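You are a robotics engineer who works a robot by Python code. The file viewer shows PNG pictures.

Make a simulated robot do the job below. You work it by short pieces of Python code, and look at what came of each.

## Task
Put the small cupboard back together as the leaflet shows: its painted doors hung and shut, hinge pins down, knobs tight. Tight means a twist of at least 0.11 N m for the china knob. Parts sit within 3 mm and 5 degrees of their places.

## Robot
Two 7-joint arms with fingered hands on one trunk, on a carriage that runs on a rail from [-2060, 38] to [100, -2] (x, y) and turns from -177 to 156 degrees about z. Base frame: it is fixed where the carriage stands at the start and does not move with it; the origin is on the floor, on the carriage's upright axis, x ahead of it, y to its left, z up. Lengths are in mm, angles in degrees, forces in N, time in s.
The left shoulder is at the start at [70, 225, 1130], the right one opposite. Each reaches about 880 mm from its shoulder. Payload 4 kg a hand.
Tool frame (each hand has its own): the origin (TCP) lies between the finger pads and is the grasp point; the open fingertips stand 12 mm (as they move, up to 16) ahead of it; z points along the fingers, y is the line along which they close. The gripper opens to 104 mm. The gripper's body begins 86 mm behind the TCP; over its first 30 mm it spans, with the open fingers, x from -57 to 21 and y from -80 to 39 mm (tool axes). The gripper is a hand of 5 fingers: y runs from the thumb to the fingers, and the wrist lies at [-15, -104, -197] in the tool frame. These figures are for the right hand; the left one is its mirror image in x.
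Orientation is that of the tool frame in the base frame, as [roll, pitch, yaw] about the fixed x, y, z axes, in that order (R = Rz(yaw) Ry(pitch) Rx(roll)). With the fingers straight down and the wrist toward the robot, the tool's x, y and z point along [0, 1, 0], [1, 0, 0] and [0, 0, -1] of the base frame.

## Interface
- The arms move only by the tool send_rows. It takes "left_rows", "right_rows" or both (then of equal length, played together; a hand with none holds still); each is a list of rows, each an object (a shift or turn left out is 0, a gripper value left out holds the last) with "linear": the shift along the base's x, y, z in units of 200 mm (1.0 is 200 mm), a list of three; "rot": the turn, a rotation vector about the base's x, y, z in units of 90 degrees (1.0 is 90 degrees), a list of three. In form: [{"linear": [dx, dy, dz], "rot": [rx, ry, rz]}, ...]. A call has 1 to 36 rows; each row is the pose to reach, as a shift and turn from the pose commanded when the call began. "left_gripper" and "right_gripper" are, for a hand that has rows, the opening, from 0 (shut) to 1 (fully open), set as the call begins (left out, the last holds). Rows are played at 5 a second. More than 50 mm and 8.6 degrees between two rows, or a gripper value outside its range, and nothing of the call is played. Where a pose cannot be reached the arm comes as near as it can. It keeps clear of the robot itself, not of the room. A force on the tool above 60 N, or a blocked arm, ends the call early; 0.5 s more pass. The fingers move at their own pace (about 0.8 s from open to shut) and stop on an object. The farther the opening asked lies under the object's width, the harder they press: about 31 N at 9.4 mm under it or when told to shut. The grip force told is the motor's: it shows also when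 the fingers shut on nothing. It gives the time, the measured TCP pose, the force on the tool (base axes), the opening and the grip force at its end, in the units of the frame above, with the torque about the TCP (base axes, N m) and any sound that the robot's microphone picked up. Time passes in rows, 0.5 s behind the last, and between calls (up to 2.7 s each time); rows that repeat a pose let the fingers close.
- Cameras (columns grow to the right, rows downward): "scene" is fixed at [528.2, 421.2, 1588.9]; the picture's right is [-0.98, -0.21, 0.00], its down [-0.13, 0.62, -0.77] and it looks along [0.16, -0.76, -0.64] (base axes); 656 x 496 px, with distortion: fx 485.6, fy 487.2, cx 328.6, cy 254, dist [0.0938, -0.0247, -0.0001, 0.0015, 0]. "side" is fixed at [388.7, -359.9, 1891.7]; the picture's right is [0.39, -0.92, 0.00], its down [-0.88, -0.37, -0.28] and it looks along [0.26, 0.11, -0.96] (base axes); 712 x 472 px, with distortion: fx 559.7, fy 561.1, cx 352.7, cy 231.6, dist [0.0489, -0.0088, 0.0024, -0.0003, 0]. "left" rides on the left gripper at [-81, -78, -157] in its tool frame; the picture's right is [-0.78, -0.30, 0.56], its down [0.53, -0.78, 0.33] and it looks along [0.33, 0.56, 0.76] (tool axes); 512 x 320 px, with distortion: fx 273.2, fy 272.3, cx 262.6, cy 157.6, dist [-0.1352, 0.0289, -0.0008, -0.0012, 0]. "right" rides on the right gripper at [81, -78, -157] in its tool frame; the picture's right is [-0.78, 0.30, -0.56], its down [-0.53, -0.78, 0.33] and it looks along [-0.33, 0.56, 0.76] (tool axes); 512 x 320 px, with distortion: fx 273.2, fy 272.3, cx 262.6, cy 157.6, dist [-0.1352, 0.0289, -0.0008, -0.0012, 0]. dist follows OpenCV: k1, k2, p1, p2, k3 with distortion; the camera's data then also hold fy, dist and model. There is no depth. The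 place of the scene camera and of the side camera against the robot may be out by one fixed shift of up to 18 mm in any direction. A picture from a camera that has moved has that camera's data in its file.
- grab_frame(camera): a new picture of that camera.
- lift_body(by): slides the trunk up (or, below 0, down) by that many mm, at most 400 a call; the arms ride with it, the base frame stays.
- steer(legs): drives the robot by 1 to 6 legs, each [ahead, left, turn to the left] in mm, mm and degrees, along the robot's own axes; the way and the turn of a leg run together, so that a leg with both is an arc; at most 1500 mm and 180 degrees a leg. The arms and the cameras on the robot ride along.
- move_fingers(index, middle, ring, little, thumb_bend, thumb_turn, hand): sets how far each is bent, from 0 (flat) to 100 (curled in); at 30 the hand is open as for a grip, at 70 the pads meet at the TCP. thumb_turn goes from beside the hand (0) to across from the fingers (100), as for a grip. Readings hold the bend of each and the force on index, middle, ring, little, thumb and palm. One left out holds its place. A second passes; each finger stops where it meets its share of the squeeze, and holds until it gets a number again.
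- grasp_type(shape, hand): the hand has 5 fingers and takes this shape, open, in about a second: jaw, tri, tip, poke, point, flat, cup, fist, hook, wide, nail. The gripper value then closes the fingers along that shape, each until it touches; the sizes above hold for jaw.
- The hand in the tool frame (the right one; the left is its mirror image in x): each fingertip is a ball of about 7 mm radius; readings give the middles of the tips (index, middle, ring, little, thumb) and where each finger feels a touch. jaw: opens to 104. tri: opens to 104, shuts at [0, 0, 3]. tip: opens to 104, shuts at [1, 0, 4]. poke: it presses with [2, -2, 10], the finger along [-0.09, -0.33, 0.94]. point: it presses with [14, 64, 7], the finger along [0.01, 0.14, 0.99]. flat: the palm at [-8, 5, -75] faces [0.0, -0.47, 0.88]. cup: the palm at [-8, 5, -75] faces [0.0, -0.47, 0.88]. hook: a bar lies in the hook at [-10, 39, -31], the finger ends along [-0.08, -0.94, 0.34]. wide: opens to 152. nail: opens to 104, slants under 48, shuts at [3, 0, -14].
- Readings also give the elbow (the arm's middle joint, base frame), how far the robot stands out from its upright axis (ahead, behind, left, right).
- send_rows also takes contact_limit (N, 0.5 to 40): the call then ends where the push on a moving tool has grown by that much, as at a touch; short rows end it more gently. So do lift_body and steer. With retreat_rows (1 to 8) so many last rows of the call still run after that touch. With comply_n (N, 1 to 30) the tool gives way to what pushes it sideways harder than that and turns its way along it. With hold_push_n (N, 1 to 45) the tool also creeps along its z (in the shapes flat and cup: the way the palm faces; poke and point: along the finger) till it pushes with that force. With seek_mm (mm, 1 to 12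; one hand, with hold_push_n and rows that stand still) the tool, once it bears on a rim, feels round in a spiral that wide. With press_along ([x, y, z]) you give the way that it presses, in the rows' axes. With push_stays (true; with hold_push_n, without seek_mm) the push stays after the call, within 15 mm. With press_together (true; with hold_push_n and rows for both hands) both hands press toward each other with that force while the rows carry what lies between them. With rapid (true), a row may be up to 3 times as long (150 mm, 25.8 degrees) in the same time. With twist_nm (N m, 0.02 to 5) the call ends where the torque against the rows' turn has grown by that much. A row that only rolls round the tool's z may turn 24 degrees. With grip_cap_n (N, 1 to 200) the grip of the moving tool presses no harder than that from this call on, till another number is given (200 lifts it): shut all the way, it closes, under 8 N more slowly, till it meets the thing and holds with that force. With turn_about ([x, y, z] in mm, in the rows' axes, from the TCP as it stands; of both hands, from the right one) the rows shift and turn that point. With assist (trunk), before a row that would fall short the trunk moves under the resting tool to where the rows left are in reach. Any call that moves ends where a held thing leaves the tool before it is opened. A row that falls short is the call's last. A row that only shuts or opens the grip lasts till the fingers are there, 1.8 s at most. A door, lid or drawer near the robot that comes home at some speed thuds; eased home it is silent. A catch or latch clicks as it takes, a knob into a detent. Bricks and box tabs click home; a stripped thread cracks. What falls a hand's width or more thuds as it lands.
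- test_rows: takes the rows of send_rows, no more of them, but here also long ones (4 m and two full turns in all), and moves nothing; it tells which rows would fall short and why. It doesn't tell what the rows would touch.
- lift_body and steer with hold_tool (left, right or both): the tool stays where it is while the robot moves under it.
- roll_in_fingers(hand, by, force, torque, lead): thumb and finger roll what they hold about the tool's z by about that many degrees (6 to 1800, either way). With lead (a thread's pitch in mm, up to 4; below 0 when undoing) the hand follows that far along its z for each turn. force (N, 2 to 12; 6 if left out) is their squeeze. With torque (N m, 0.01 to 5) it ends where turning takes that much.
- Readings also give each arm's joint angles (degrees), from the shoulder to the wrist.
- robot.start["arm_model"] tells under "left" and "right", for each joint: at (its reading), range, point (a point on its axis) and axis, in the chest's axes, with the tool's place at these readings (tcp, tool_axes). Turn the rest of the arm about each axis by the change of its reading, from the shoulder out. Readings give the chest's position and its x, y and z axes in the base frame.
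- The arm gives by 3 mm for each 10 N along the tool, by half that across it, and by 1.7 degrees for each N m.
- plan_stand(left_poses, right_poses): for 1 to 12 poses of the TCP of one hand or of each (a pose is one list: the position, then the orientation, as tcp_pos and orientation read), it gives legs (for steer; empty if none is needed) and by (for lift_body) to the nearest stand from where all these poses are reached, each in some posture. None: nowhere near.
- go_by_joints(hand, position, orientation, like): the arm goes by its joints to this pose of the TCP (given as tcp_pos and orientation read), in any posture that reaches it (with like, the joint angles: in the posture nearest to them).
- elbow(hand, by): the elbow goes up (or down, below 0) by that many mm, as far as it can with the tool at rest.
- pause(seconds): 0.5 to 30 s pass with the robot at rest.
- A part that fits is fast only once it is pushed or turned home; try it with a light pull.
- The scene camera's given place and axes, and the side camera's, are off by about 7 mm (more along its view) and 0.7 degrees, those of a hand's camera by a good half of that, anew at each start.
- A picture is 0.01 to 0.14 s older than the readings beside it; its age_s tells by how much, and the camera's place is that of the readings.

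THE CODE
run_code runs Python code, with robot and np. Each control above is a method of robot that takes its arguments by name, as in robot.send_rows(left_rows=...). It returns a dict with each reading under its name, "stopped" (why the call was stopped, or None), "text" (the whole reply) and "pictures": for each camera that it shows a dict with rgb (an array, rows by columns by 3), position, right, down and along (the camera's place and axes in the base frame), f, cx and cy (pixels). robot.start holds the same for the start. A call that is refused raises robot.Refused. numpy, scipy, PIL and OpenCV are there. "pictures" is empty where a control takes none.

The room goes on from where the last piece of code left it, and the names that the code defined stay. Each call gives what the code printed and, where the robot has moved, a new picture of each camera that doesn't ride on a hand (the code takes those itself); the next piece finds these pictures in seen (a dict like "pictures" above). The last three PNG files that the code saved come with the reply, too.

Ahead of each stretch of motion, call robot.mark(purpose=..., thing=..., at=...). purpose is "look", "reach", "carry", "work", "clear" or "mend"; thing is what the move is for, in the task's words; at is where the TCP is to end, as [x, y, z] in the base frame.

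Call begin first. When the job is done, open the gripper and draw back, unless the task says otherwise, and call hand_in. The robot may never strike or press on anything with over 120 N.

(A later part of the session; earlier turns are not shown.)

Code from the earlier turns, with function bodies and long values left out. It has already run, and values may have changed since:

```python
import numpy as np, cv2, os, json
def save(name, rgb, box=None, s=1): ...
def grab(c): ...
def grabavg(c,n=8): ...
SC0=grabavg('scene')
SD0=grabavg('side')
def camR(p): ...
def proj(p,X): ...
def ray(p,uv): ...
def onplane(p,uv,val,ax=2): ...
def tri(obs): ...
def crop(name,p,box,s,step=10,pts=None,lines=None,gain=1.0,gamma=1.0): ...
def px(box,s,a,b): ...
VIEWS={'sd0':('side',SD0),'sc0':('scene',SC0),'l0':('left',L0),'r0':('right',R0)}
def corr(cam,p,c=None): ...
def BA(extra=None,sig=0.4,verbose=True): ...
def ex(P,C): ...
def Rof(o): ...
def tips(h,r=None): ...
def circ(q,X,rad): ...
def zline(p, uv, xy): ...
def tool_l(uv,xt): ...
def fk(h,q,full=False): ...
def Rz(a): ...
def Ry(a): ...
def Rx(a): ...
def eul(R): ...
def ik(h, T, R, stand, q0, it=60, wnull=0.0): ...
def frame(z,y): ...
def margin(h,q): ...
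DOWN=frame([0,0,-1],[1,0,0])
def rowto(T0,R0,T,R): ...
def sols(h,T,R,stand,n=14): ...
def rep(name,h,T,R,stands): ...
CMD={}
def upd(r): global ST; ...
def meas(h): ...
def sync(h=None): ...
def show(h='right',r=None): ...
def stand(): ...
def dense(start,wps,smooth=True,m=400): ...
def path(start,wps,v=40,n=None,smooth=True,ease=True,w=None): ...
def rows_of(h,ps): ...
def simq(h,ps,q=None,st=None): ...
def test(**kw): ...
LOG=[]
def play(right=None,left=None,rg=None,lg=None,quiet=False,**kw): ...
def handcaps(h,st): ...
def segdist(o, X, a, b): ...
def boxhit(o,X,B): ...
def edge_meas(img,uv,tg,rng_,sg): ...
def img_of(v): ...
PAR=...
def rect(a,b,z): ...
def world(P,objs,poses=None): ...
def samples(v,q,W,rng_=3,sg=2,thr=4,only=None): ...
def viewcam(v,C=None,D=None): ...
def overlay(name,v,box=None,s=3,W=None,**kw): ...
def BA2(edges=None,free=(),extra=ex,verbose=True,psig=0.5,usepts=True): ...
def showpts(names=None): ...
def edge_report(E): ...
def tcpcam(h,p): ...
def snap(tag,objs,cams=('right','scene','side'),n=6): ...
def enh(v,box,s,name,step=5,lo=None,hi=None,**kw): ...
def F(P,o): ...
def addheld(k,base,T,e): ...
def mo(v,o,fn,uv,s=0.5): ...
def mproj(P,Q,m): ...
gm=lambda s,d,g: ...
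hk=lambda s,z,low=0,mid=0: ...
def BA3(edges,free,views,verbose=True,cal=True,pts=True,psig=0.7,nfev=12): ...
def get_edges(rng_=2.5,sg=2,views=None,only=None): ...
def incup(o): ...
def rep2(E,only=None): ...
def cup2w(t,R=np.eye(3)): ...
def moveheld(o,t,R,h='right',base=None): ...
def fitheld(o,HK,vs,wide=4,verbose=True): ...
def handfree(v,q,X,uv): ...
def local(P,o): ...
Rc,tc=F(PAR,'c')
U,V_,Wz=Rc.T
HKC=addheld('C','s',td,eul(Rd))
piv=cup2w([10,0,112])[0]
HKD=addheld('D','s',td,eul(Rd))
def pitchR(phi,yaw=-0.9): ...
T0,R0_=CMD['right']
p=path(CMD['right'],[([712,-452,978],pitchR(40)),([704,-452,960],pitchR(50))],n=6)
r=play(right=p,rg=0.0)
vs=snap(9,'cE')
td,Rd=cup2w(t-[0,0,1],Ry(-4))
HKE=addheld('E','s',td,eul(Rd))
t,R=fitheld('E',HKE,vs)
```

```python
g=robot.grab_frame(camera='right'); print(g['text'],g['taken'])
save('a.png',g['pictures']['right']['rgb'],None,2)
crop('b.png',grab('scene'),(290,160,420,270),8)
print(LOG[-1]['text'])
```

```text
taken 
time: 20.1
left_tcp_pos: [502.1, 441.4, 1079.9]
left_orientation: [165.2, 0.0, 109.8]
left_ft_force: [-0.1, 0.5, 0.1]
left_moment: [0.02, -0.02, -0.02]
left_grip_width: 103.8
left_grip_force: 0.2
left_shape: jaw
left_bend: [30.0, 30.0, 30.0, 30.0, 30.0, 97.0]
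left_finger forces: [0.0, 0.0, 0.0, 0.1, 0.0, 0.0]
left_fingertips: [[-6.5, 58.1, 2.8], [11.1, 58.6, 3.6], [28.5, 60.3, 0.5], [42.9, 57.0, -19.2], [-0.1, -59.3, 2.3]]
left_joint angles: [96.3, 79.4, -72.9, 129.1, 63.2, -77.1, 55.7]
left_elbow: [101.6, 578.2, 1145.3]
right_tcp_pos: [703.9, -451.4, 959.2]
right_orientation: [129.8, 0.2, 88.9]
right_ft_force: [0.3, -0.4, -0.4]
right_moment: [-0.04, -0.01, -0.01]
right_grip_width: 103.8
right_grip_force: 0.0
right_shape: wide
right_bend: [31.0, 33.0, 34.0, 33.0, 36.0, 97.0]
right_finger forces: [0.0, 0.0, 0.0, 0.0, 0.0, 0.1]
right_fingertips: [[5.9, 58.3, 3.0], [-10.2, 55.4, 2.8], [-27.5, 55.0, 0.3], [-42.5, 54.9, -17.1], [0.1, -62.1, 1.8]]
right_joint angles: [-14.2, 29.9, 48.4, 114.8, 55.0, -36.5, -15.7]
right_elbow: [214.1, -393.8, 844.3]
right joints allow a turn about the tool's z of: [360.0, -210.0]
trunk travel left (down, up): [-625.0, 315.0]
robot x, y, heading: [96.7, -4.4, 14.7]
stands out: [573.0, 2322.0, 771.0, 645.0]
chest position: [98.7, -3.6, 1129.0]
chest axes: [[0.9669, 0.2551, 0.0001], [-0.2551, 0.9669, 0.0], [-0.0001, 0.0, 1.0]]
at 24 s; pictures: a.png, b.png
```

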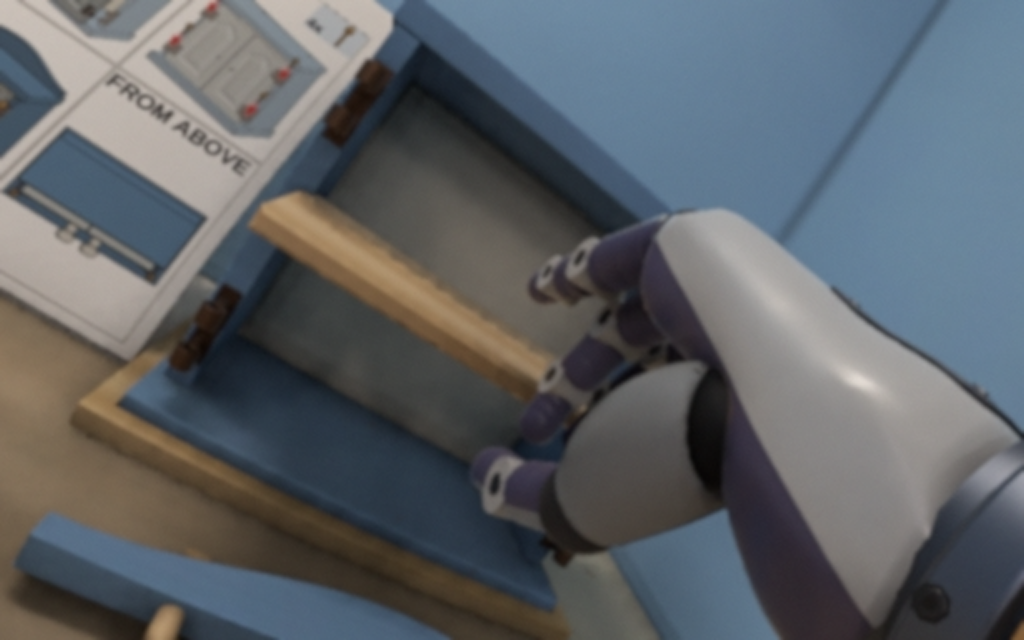

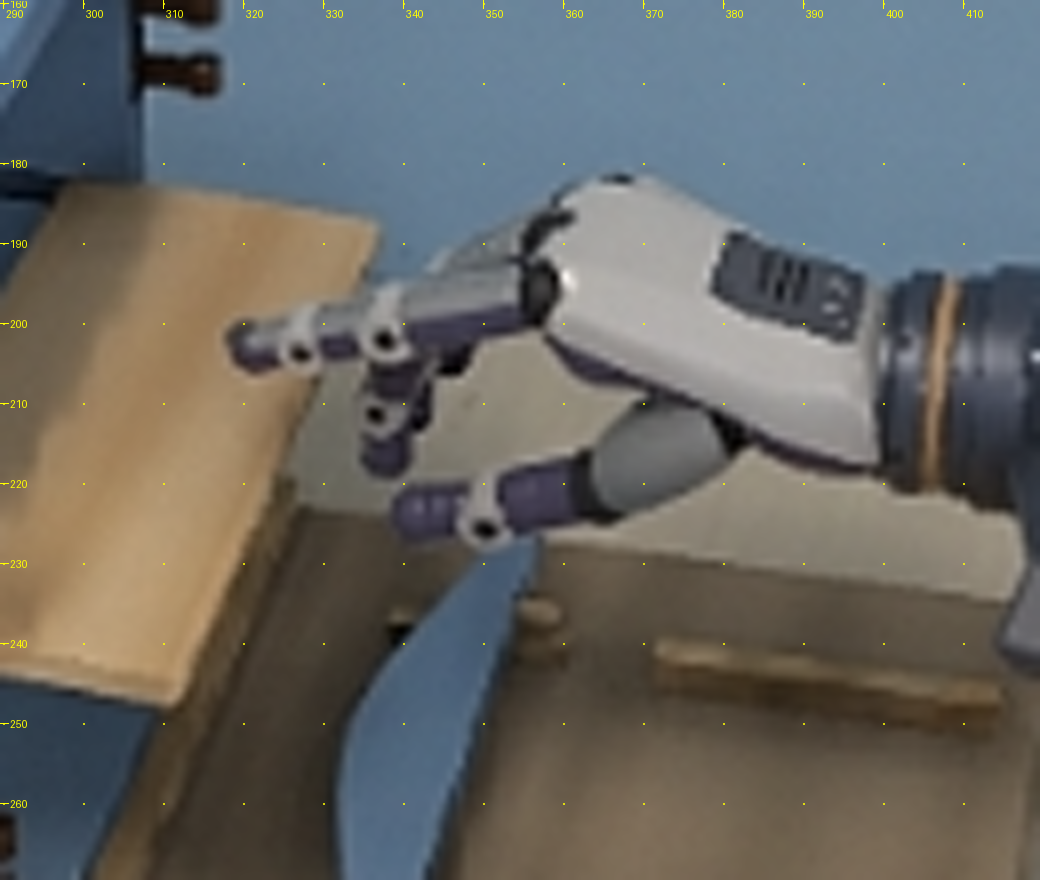

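```python
r=upd(robot.pause(seconds=0.5)); show('right',r); print(tips('right').round(1))
```

```text
t 26.3 stopped None
   right_tcp_pos [704.1, -451.4, 959.2]
   right_orientation [129.8, 0.2, 88.9]
   right_ft_force [-0.4, 0.2, 0.6]
   right_mean force [-0.14, 0.13, 0.35]
   right_moment [0.03, 0.01, 0.0]
   right_grip_width 7.1
   right_grip_force 0.0
   right_shape wide
   right_bend [50.0, 71.0, 71.0, 71.0, 70.0, 100.0]
   right_finger forces [0.0, 0.1, 0.0, 0.0, 0.1, 0.1]
   right_fingertips [[6.5, 32.0, 4.2], [-10.3, 4.5, 4.9], [-27.7, 2.8, 0.5], [-43.4, 6.6, -11.8], [0.0, -3.5, 2.3]]
   right_joint angles [-14.2, 29.9, 48.4, 114.8, 55.0, -36.6, -15.6]
   right_elbow [215.5, -392.3, 849.5]
   robot x, y, heading [96.7, -4.4, 14.7]
   chest position [98.8, -3.6, 1129.0]
[[ 727.9 -445.3  981.1]
 [ 710.5 -461.8  959.6]
 [ 705.7 -479.1  961.1]
 [ 698.4 -494.7  972. ]
 [ 703.6 -451.4  955. ]]
at 26 s; pictures: scene, side
```

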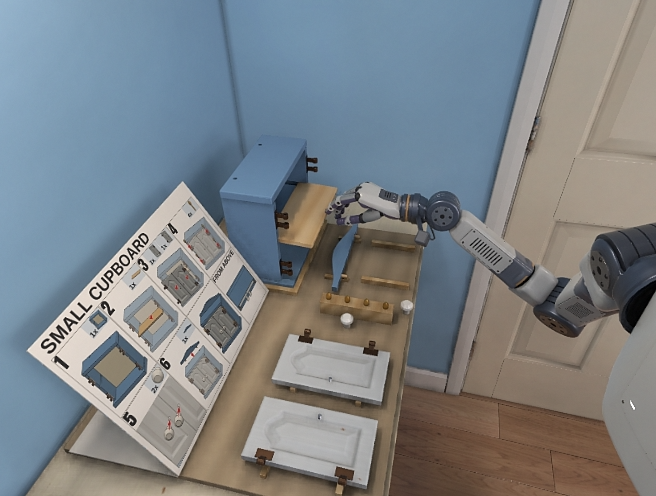

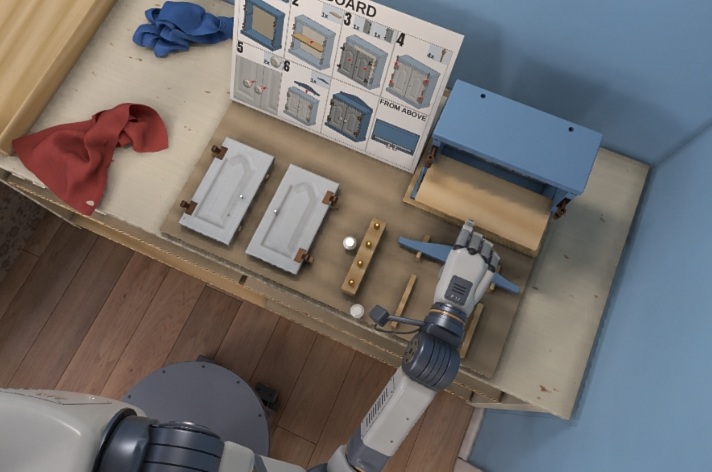

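```python
crop('b.png',grab('scene'),(290,160,420,270),8)
save('a.png',grab('right')['rgb'],None,2)
```

```text
at 26 s; pictures: b.png, a.png
```

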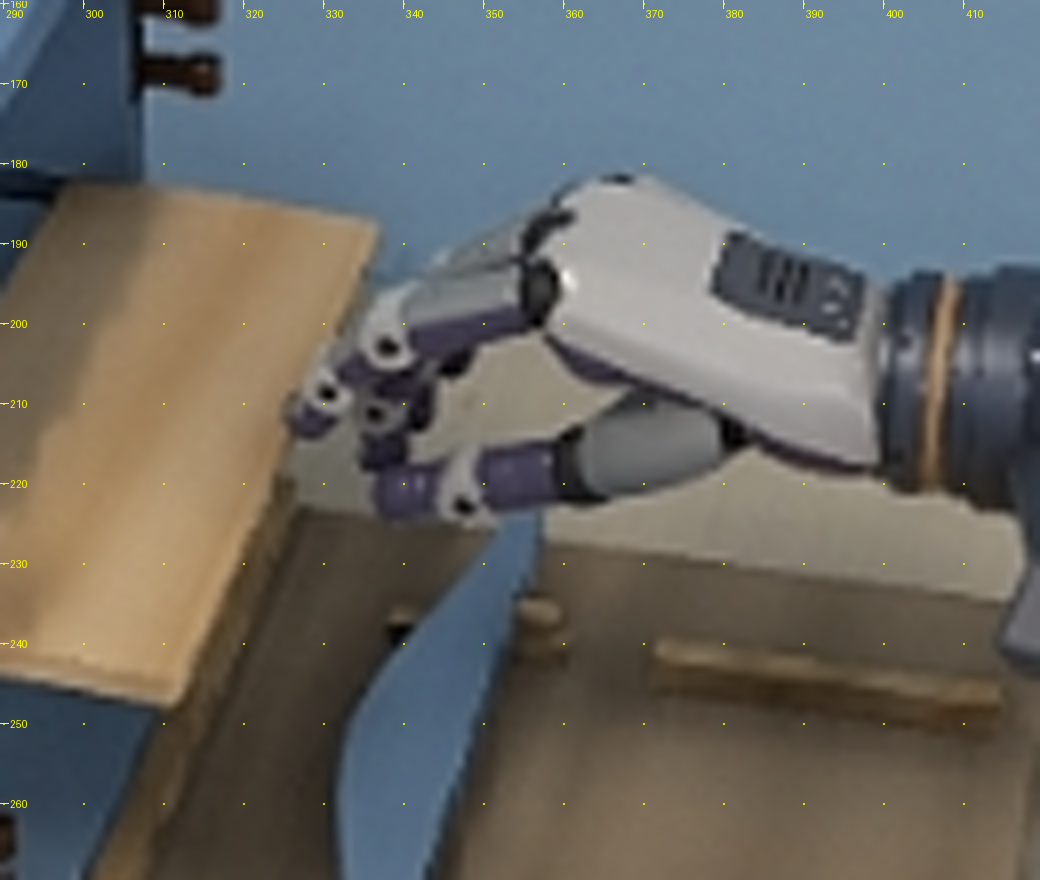

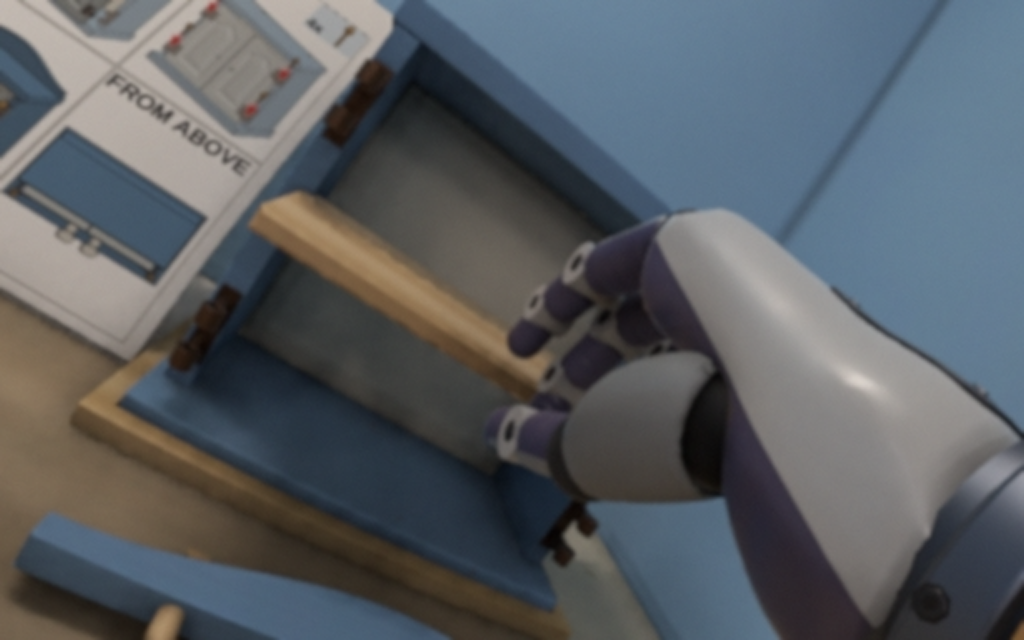

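```python
robot.mark(purpose='work',thing='shelf',at=[801,-454,964])
r=upd(robot.move_fingers(index=69,hand='right')); print(r['right_bend'],r['right_finger forces'],tips('right').round(1))
```

```text
[67.0, 71.0, 71.0, 71.0, 70.0, 100.0] [0.1, 0.1, 0.0, 0.0, 0.0, 0.0] [[ 714.5 -445.7  963.5]
 [ 710.5 -461.8  959.6]
 [ 705.7 -479.1  961.1]
 [ 698.4 -494.7  972. ]
 [ 704.1 -451.   954.2]]
at 28 s; pictures: scene, side
```

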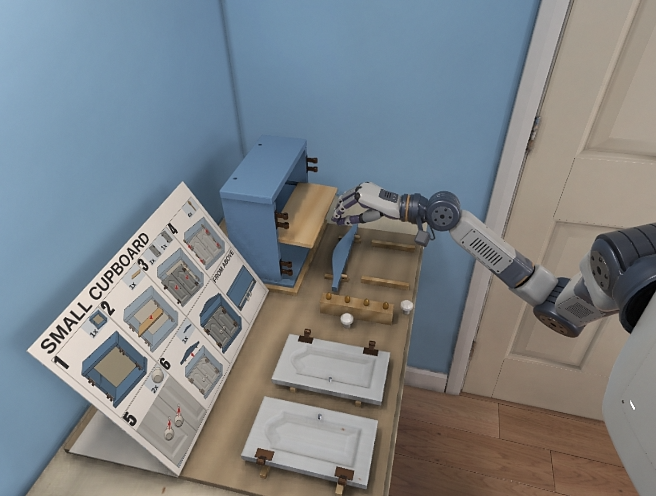

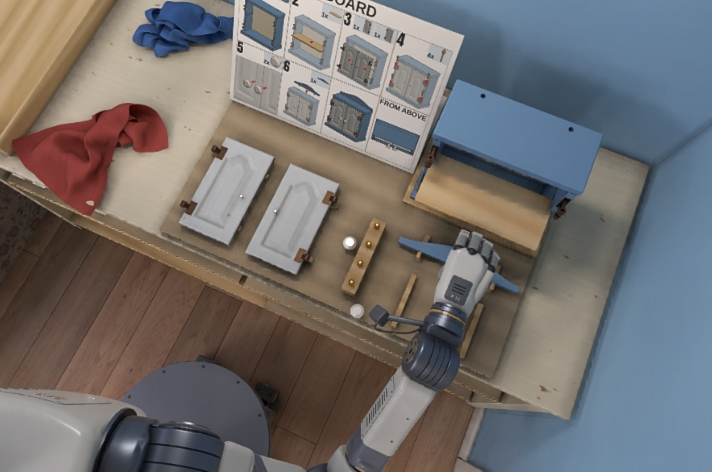

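```python
Rp=pitchR(50); p=[]
for x,z in((712,959),(718,959),(723,959.5),(728,960.3),(733,961),(738,961.5)):
    p.append((np.array([x,-459.8-(x-720)*0.0157,z]),Rp))
for x in np.arange(743,806,5): p.append((np.array([x,-459.8-(x-720)*0.0157,962.]),Rp))
r=play(right=p,contact_limit=8)
print(r.get('right_touch'),tips('right').round(1))
vs=snap(10,'cG'); td,Rd=cup2w([tips('right')[0][0]+7-811+49,0,116.5]); HKG=addheld('G','s',td,eul(Rd))
overlay('a.png','r10',step=20,gamma=0.7); overlay('b.png','sc10',(255,145,385,275),9,gamma=0.8);overlay('c.png','sd10',(395,120,595,300),6,gamma=0.8)
```

```text
right t 32.3 stopped: None | tcp [ 801.6 -460.3  962.1] err [-1.4  0.8  0.1] [-0.2 -0.2 -0.1] | F [-5.1, 2.1, 0.0] M [-0.02, 0.01, 0.03] | w 0.1 3.0 [6.2, 1.0, 0.0, 0.0, 0.0, 0.1] 
    q [1.4, 38.1, 35.5, 97.2, 51.6, -32.6, -15.9] elbow [297.8, -410.5, 870.0] chest z 1129.6
   * right_touch : [[4.0, 7.9, 8.0], [-8.8, 8.6, 4.7], None, None, None]
   * right joints allow a turn about the tool's z of : [270.0, -180.0]
[[4.0, 7.9, 8.0], [-8.8, 8.6, 4.7], None, None, None] [[ 807.9 -454.7  964.8]
 [ 806.5 -471.3  962.1]
 [ 803.3 -488.   964. ]
 [ 796.  -503.6  974.9]
 [ 801.  -460.1  956.4]]
at 32 s; pictures: scene, side, a.png, b.png, c.png
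```

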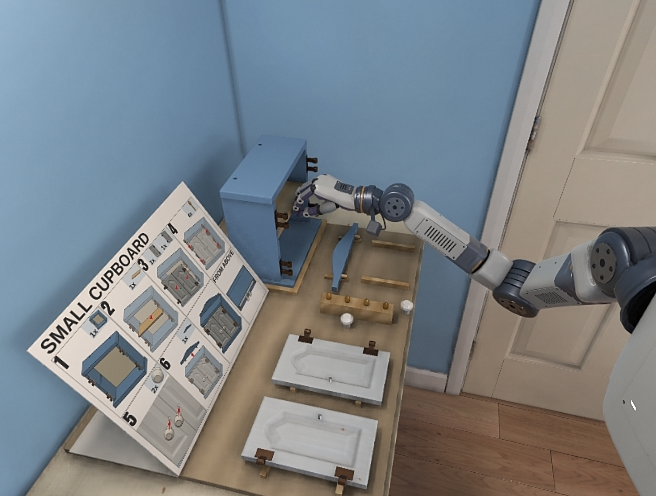

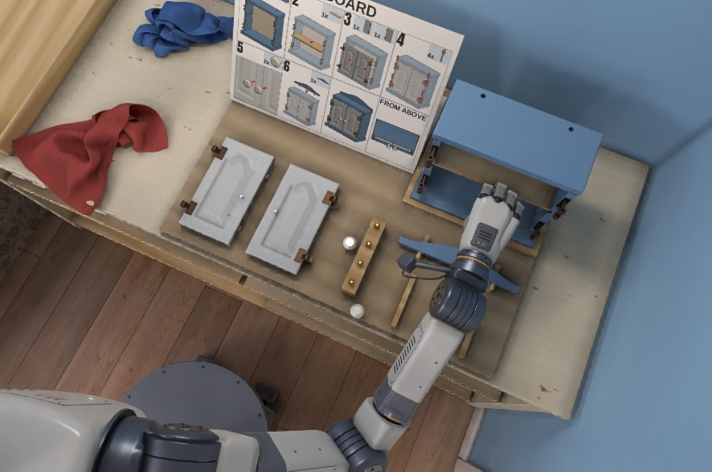

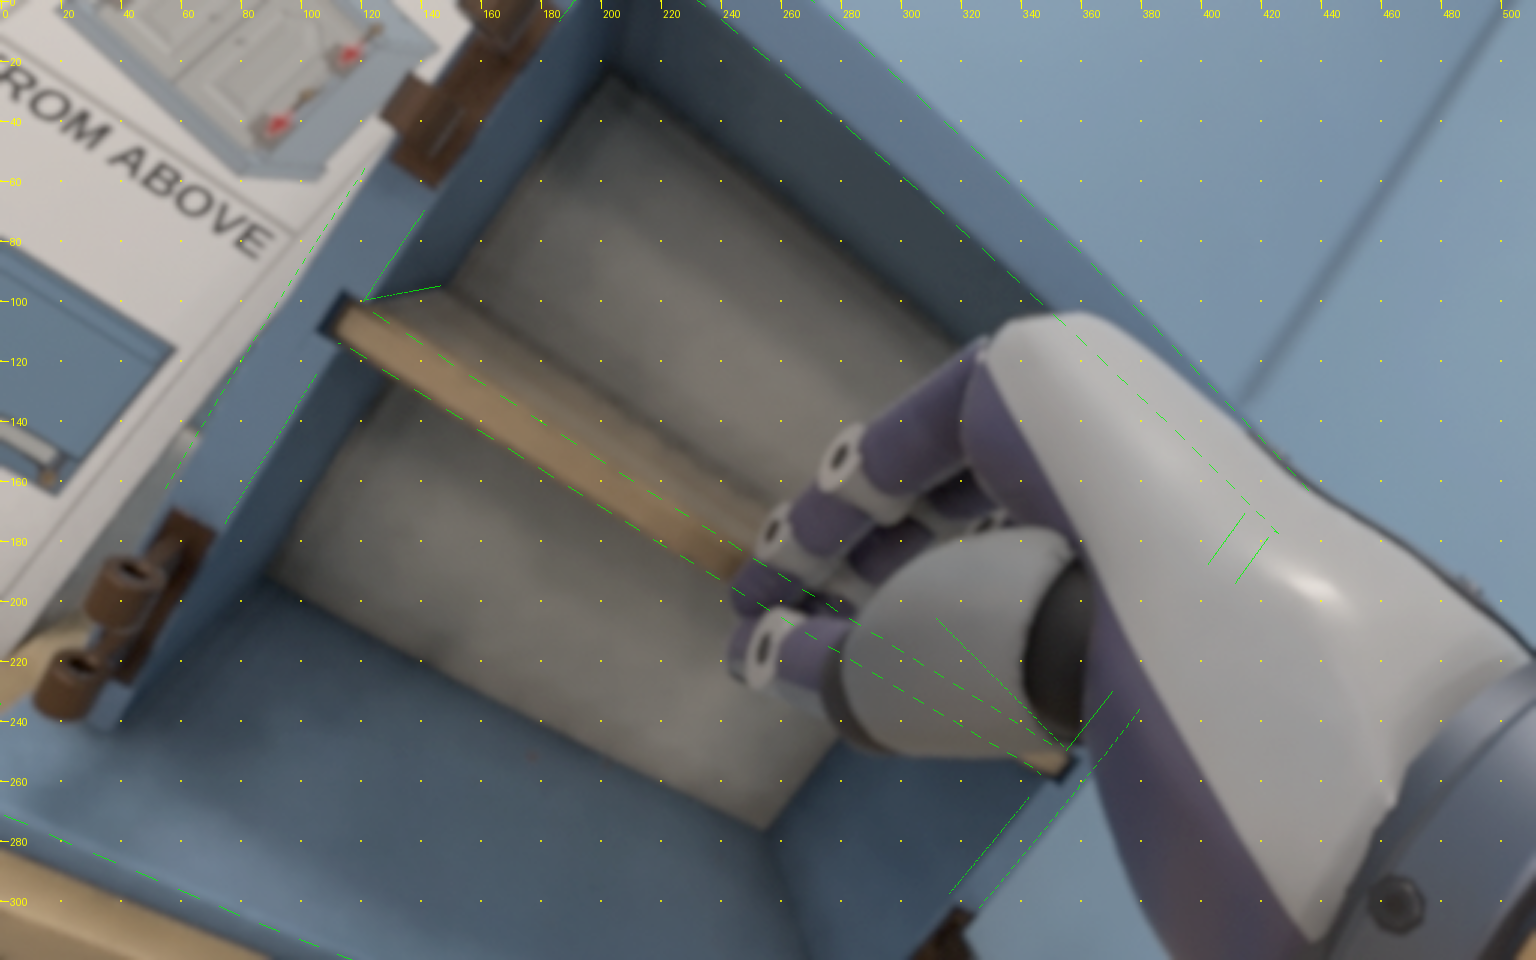

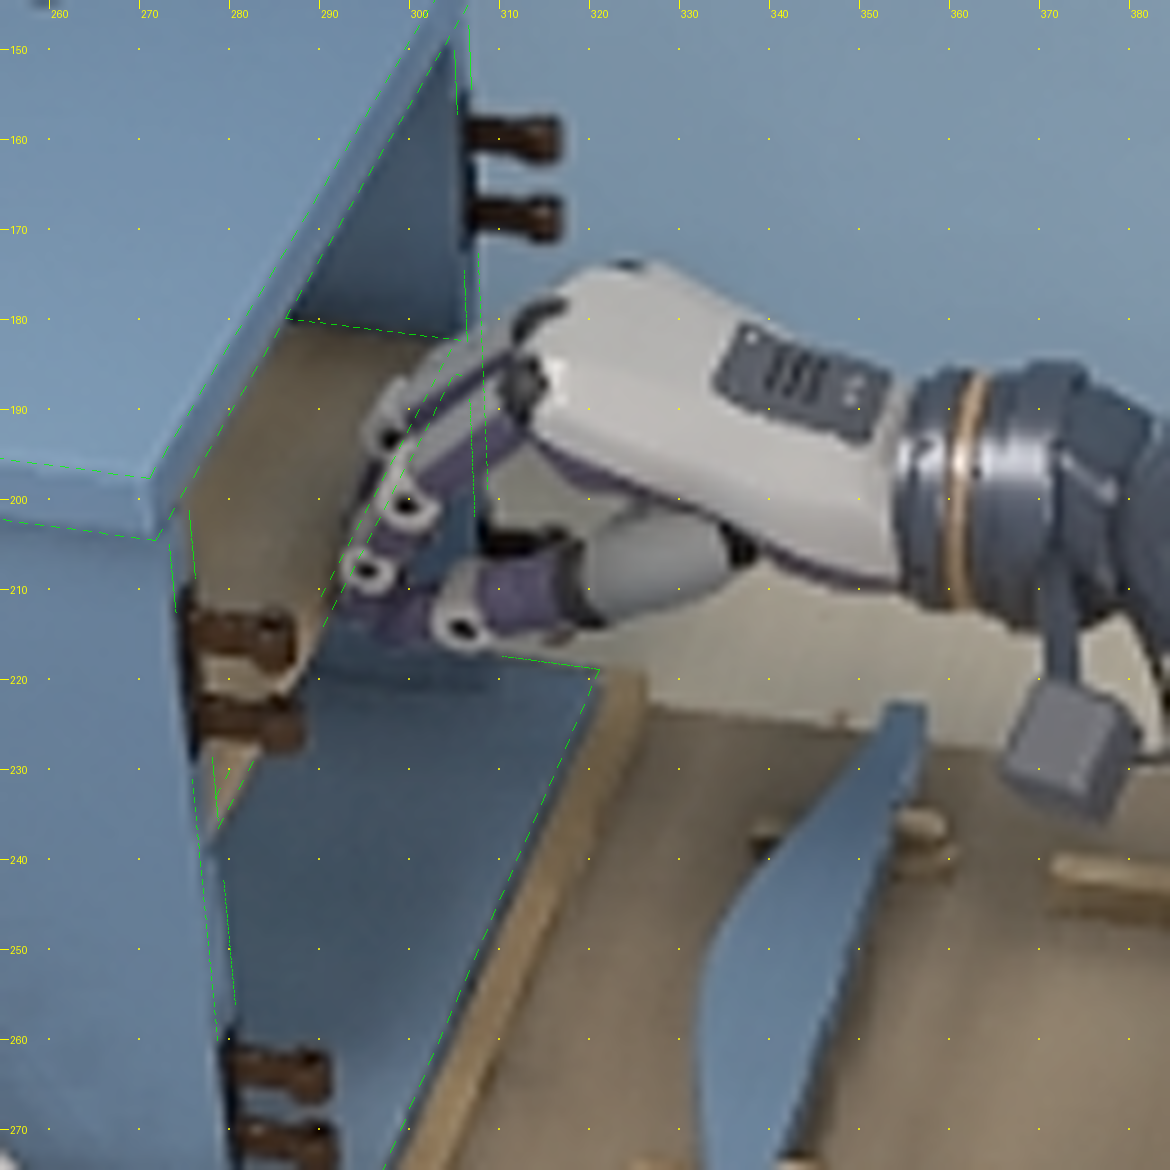

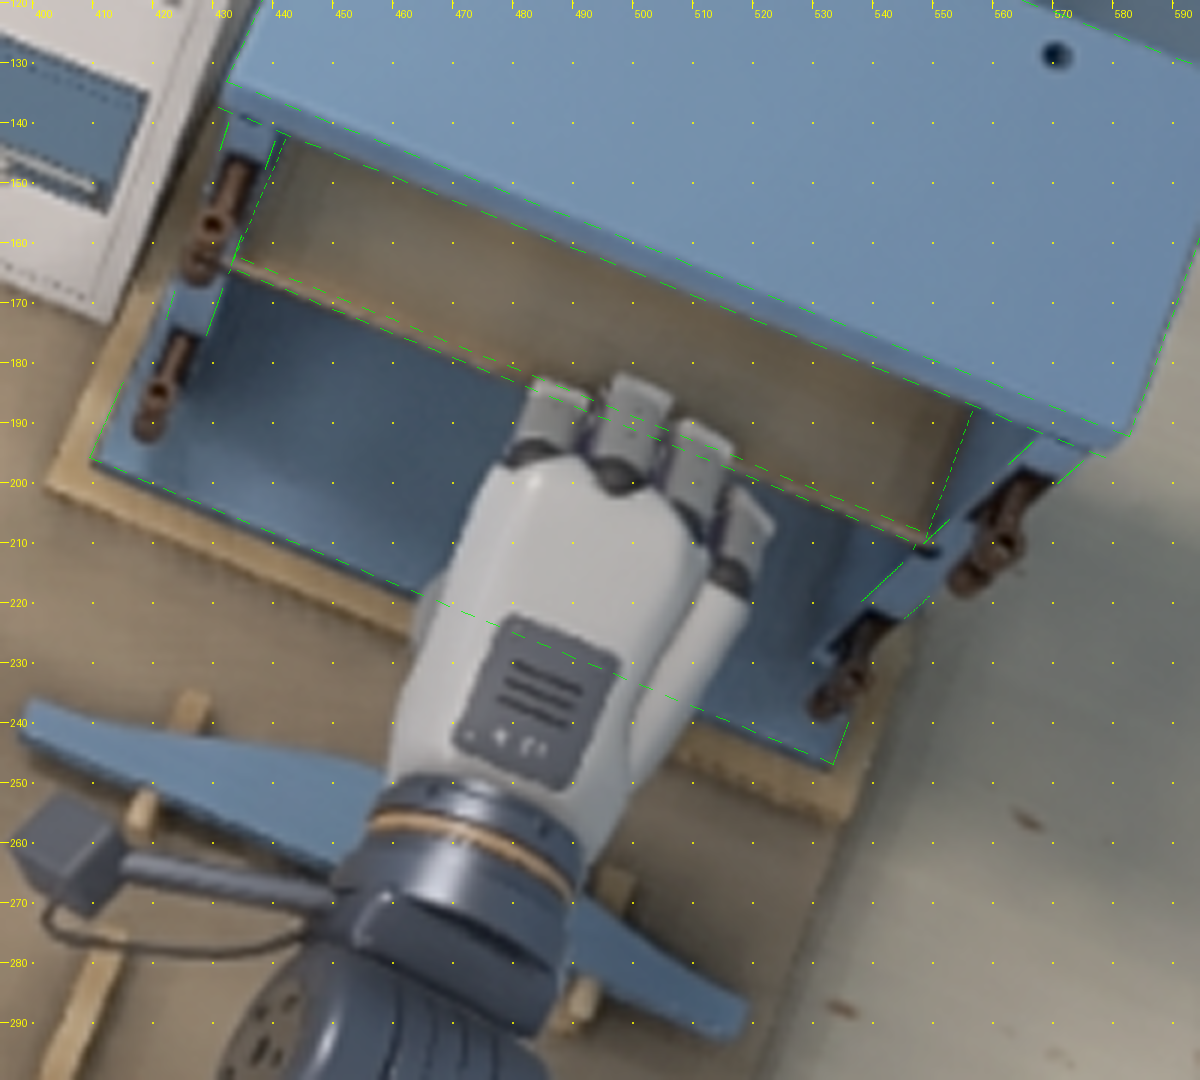

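```python
def shift(a,b,box):
    x0,y0,x1,y1=box; A=cv2.cvtColor(a[y0:y1,x0:x1],cv2.COLOR_RGB2GRAY).astype(np.float32); B=cv2.cvtColor(b[y0:y1,x0:x1],cv2.COLOR_RGB2GRAY).astype(np.float32)
    W=np.eye(2,3,dtype=np.float32); cc,W=cv2.findTransformECC(A,B,W,cv2.MOTION_TRANSLATION,(3,100,1e-6),None,1); return W[:,2].round(2),round(cc,3)
def cupmoved(sd_,sc_):
    return [shift(SD0['rgb'],sd_,(470,85,495,105)),shift(SD0['rgb'],sd_,(560,118,582,140)),shift(SC0['rgb'],sc_,(225,168,245,188))]
print(cupmoved(VIEWS['sd10'][1]['rgb'],VIEWS['sc10'][1]['rgb']))
PAR['G_x']-=1.5
t,R=fitheld('G',HKG,vs); print(t,eul(R),'front u',t[0]-PAR['sd'])
q=viewcam('r10'); Rc,tc=F(PAR,'c')
def cupplane(v,uv,val,ax):
    q=viewcam(v); Rc,tc=F(PAR,'c'); o=Rc.T@(q['position']-tc); d=ray(q,uv)@Rc; return (o+d*(val-o[ax])/d[ax]).round(1)
print('back corners',cupplane('r10',(203.5,23.5),107.8,1),cupplane('r10',(88,191),107.8,1),cupplane('r10',(254.5,277),-107.8,1),'shelf/back',cupplane('r10',(149,96),107.8,1))
enh('r10',(95,70,215,160),10,'a.png',lo=30,hi=170); enh('r10',(0,150,100,260),10,'b.png',lo=10,hi=170)
```

```text
[(array([ 0.1 , -0.04], dtype=float32), 0.994), (array([ 0.05, -0.07], dtype=float32), 0.994), (array([-0.04, -0.01], dtype=float32), 0.996)]
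r10 [-1.1  -0.22  0.31  0.01  0.   -0.12]
G_x=864.09(0.57) G_y=-457.59(5.00) G_z=968.61(2.99) G_r=-0.01(0.24) G_p=2.42(3.42) G_w=-0.87(0.29)
pts>0.8px []
r10 [('G2', 20, 0.01, 0.27), ('G6', 21, -0.09, 0.42)]
sc10 [('G6', 3, 0.03, 0.04)]
sd10 [('G6', 18, -0.0, 0.08)]
[ 53.18414498   0.01266246 115.09422317] [-0.00627591  2.42046485  0.03311087] front u 4.254066580951481
back corners [138.4 107.8 211.2] [108.8 107.8  -1. ] [ 100.3 -107.8    2. ] shelf/back [111.  107.8 116.8]
at 32 s; pictures: a.png, b.png
```

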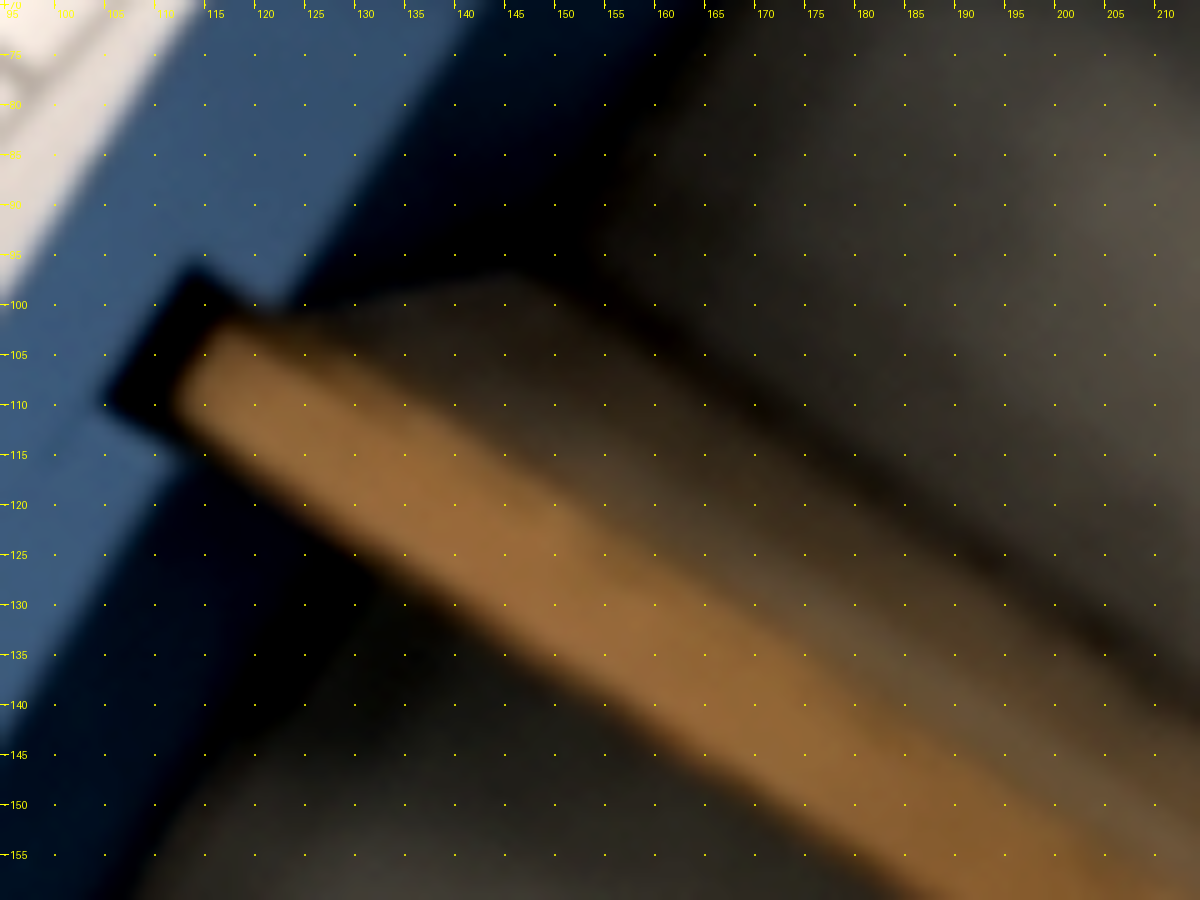

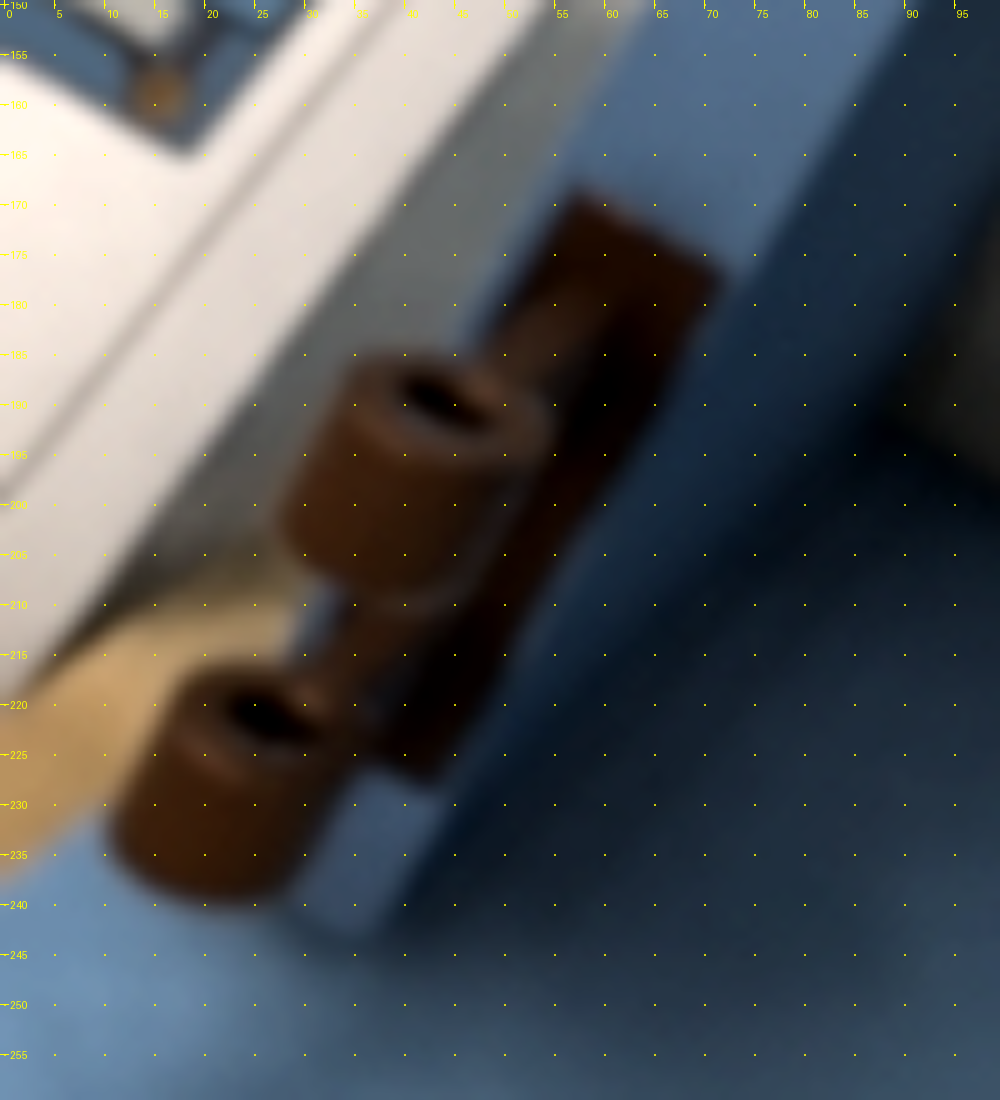

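```python
T0,R0_=CMD['right']
robot.mark(purpose='work',thing='shelf',at=list(T0+3*U))
r=play(right=[(T0+1.7*U,R0_),(T0+3.5*U,R0_)],contact_limit=8)
print(r.get('right_touch'),tips('right').round(1))
a=grabavg('side',4)['rgb']; print(cupmoved(a,grabavg('scene',4)['rgb']),'shelf shift',shift(VIEWS['sd10'][1]['rgb'],a,(440,158,470,185)))
vs=snap(11,'cG',cams=('right',))
```

```text
right t 33.2 stopped: None | tcp [ 802.9 -460.3  963.9] err [-3.6  0.9  1.9] [-0.1 -0.4 -0.1] | F [-7.5, 0.3, 1.7] M [-0.03, 0.0, 0.02] | w 0.1 2.9 [7.2, 0.0, 0.1, 0.1, 0.1, 0.1] 
    q [1.9, 38.2, 35.2, 96.9, 51.5, -32.5, -15.9] elbow [305.8, -406.7, 872.9] chest z 1129.6
   * right_touch : [[3.4, 12.2, 9.8], None, None, None, None]
   * right joints allow a turn about the tool's z of : [270.0, -180.0]
[[3.4, 12.2, 9.8], None, None, None, None] [[ 811.4 -454.4  968.7]
 [ 808.5 -471.9  964.3]
 [ 804.6 -488.   965.8]
 [ 797.3 -503.6  976.6]
 [ 802.3 -460.1  958.2]]
[(array([ 1.58, -3.74], dtype=float32), 0.99), (array([ 1.5 , -3.89], dtype=float32), 0.99), (array([-2.04, -0.31], dtype=float32), 0.91)] shelf shift (array([ 0.14, -2.88], dtype=float32), 0.984)
at 34 s; pictures: scene, side
```

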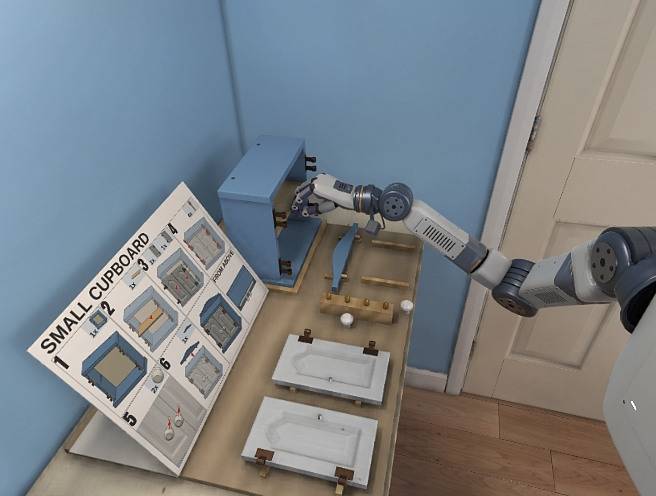

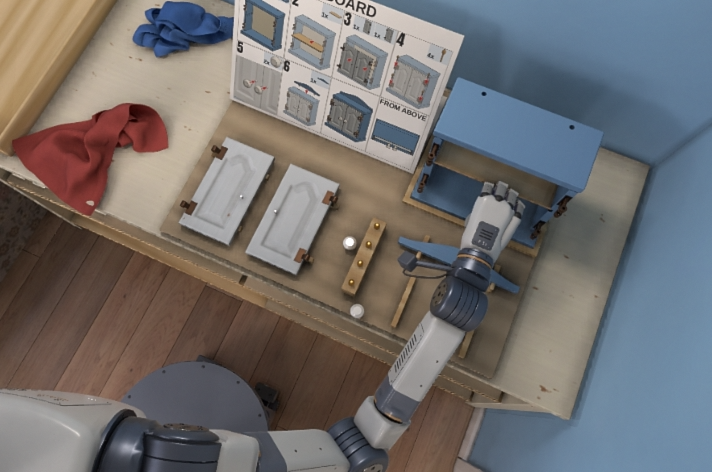

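```python
T0,R0_=CMD['right']
robot.mark(purpose='clear',thing='shelf',at=[740,-455,975])
p=[(T0-2*U,R0_),(T0-4*U,R0_),(T0-6.5*U,R0_),(T0-11*U,R0_),(T0-25*U+[0,0,2],R0_),(T0-50*U+[0,4,8],R0_),(T0-70*U+[0,10,16],R0_)]
r=play(right=p)
vs=snap(12,'cG')
print(cupmoved(VIEWS['sd12'][1]['rgb'],VIEWS['sc12'][1]['rgb']),'shelf shift',shift(VIEWS['sd10'][1]['rgb'],VIEWS['sd12'][1]['rgb'],(440,158,470,185)))
overlay('a.png','r12',step=20,gamma=0.7)
```

```text
right t 35.5 stopped: None | tcp [ 736.1 -447.7  977.2] err [-0.4  2.4 -0.8] [-0.2 -0.1 -0.2] | F [-0.1, -1.0, 0.3] M [0.02, -0.01, -0.01] | w 0.1 0.0 [0.0, 0.2, 0.0, 0.1, 0.0, 0.0] 
    q [-8.0, 33.7, 44.5, 111.4, 50.3, -38.2, -11.6] elbow [250.9, -403.8, 854.1] chest z 1130.7
   * right joints allow a turn about the tool's z of : [300.0, -360.0]
[(array([ 0.11, -0.35], dtype=float32), 0.963), (array([ 0.11, -0.31], dtype=float32), 0.962), (array([-0.58,  0.03], dtype=float32), 0.936)] shelf shift (array([ 0.11, -0.23], dtype=float32), 0.968)
at 35 s; pictures: scene, side, a.png
```

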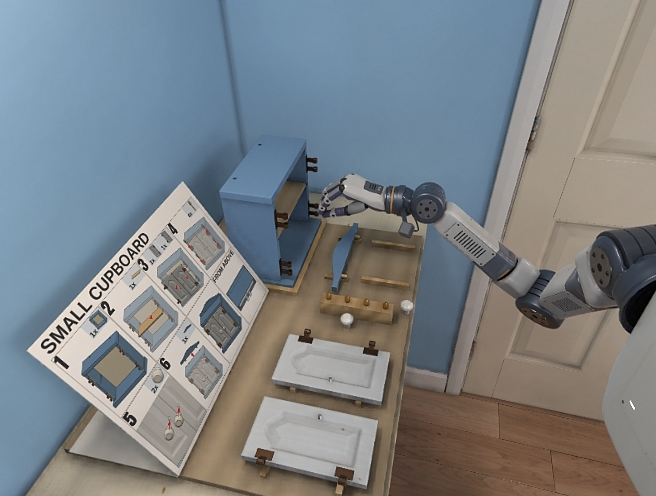

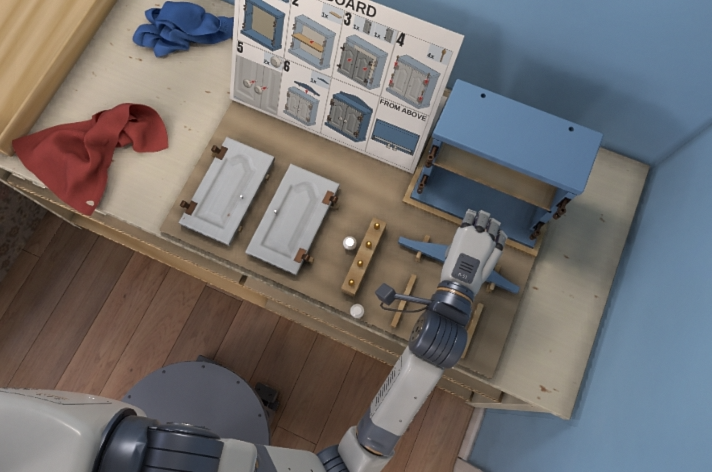

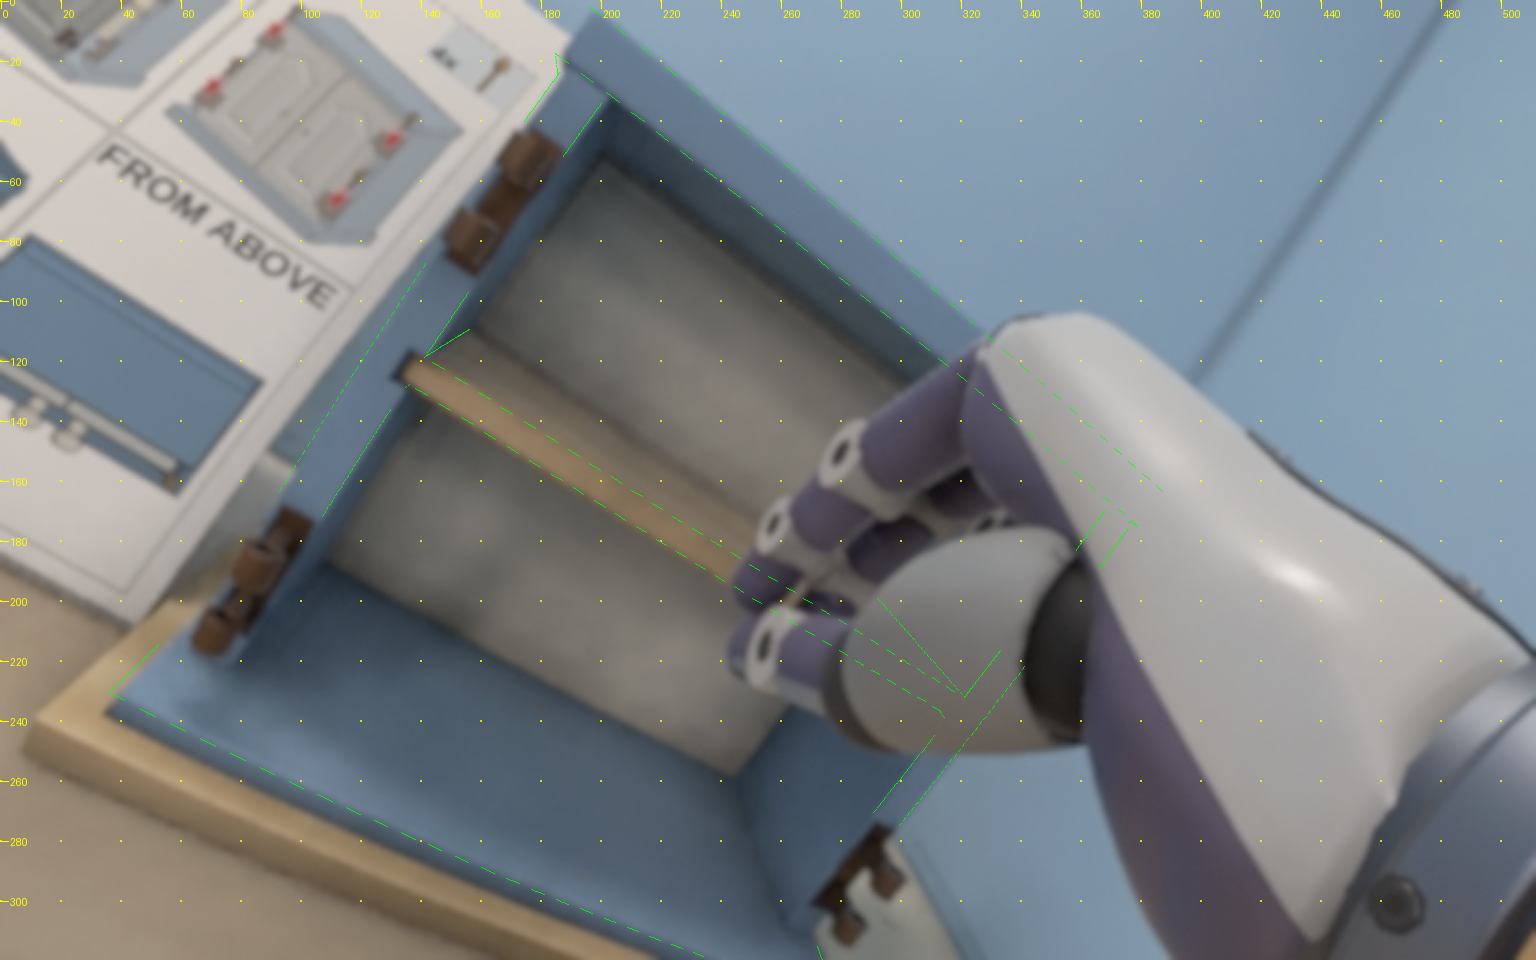

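```python
enh('r7',(110,0,190,85),12,'a.png',lo=10,hi=170); enh('r12',(50,30,200,230),6,'b.png',lo=10,hi=170); enh('r12',(255,265,320,320),14,'c.png',lo=10,hi=170)
def darkc(v,uv,rad=4):
    g=VIEWS[v][1]['rgb'].astype(float).sum(2); u,w=uv
    for _ in range(4):
        ys,xs=np.mgrid[int(w)-rad-2:int(w)+rad+3,int(u)-rad-2:int(u)+rad+3]; ok=(np.hypot(xs-u,ys-w)<=rad)&(ys>=0)&(xs>=0); val=g[ys[ok],xs[ok]]
        th=val.min()+0.6*(np.median(val[val>=np.median(val)])-val.min()); wt=np.clip(th-val,0,None); u=(xs[ok]*wt).sum()/wt.sum(); w=(ys[ok]*wt).sum()/wt.sum()
    return (round(u,2),round(w,2))
HO={('r5','hz1',1):(176.5,13.3),('r6','hz1',1):(158.5,33.3),('r7','hz1',1):(137,51.5),('r7','hz1',0):(149.3,14.3),('r8','hz1',1):(130.3,57),('r8','hz1',0):(143.3,17.3),('r10','hz2',0):(44,189.7),('r10','hz2',1):(26.5,221)}
for k,uv in HO.items(): HO[k]=darkc(k[0],uv,5); print(k,uv,HO[k])
```

```text
('r5', 'hz1', 1) (176.5, 13.3) (np.float64(176.71), np.float64(13.21))
('r6', 'hz1', 1) (158.5, 33.3) (np.float64(158.47), np.float64(33.34))
('r7', 'hz1', 1) (137, 51.5) (np.float64(136.25), np.float64(51.47))
('r7', 'hz1', 0) (149.3, 14.3) (np.float64(148.44), np.float64(14.15))
('r8', 'hz1', 1) (130.3, 57) (np.float64(129.67), np.float64(56.68))
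('r8', 'hz1', 0) (143.3, 17.3) (np.float64(142.58), np.float64(17.36))
('r10', 'hz2', 0) (44, 189.7) (np.float64(43.57), np.float64(189.69))
('r10', 'hz2', 1) (26.5, 221) (np.float64(26.2), np.float64(221.27))
at 35 s; pictures: a.png, b.png, c.png
```

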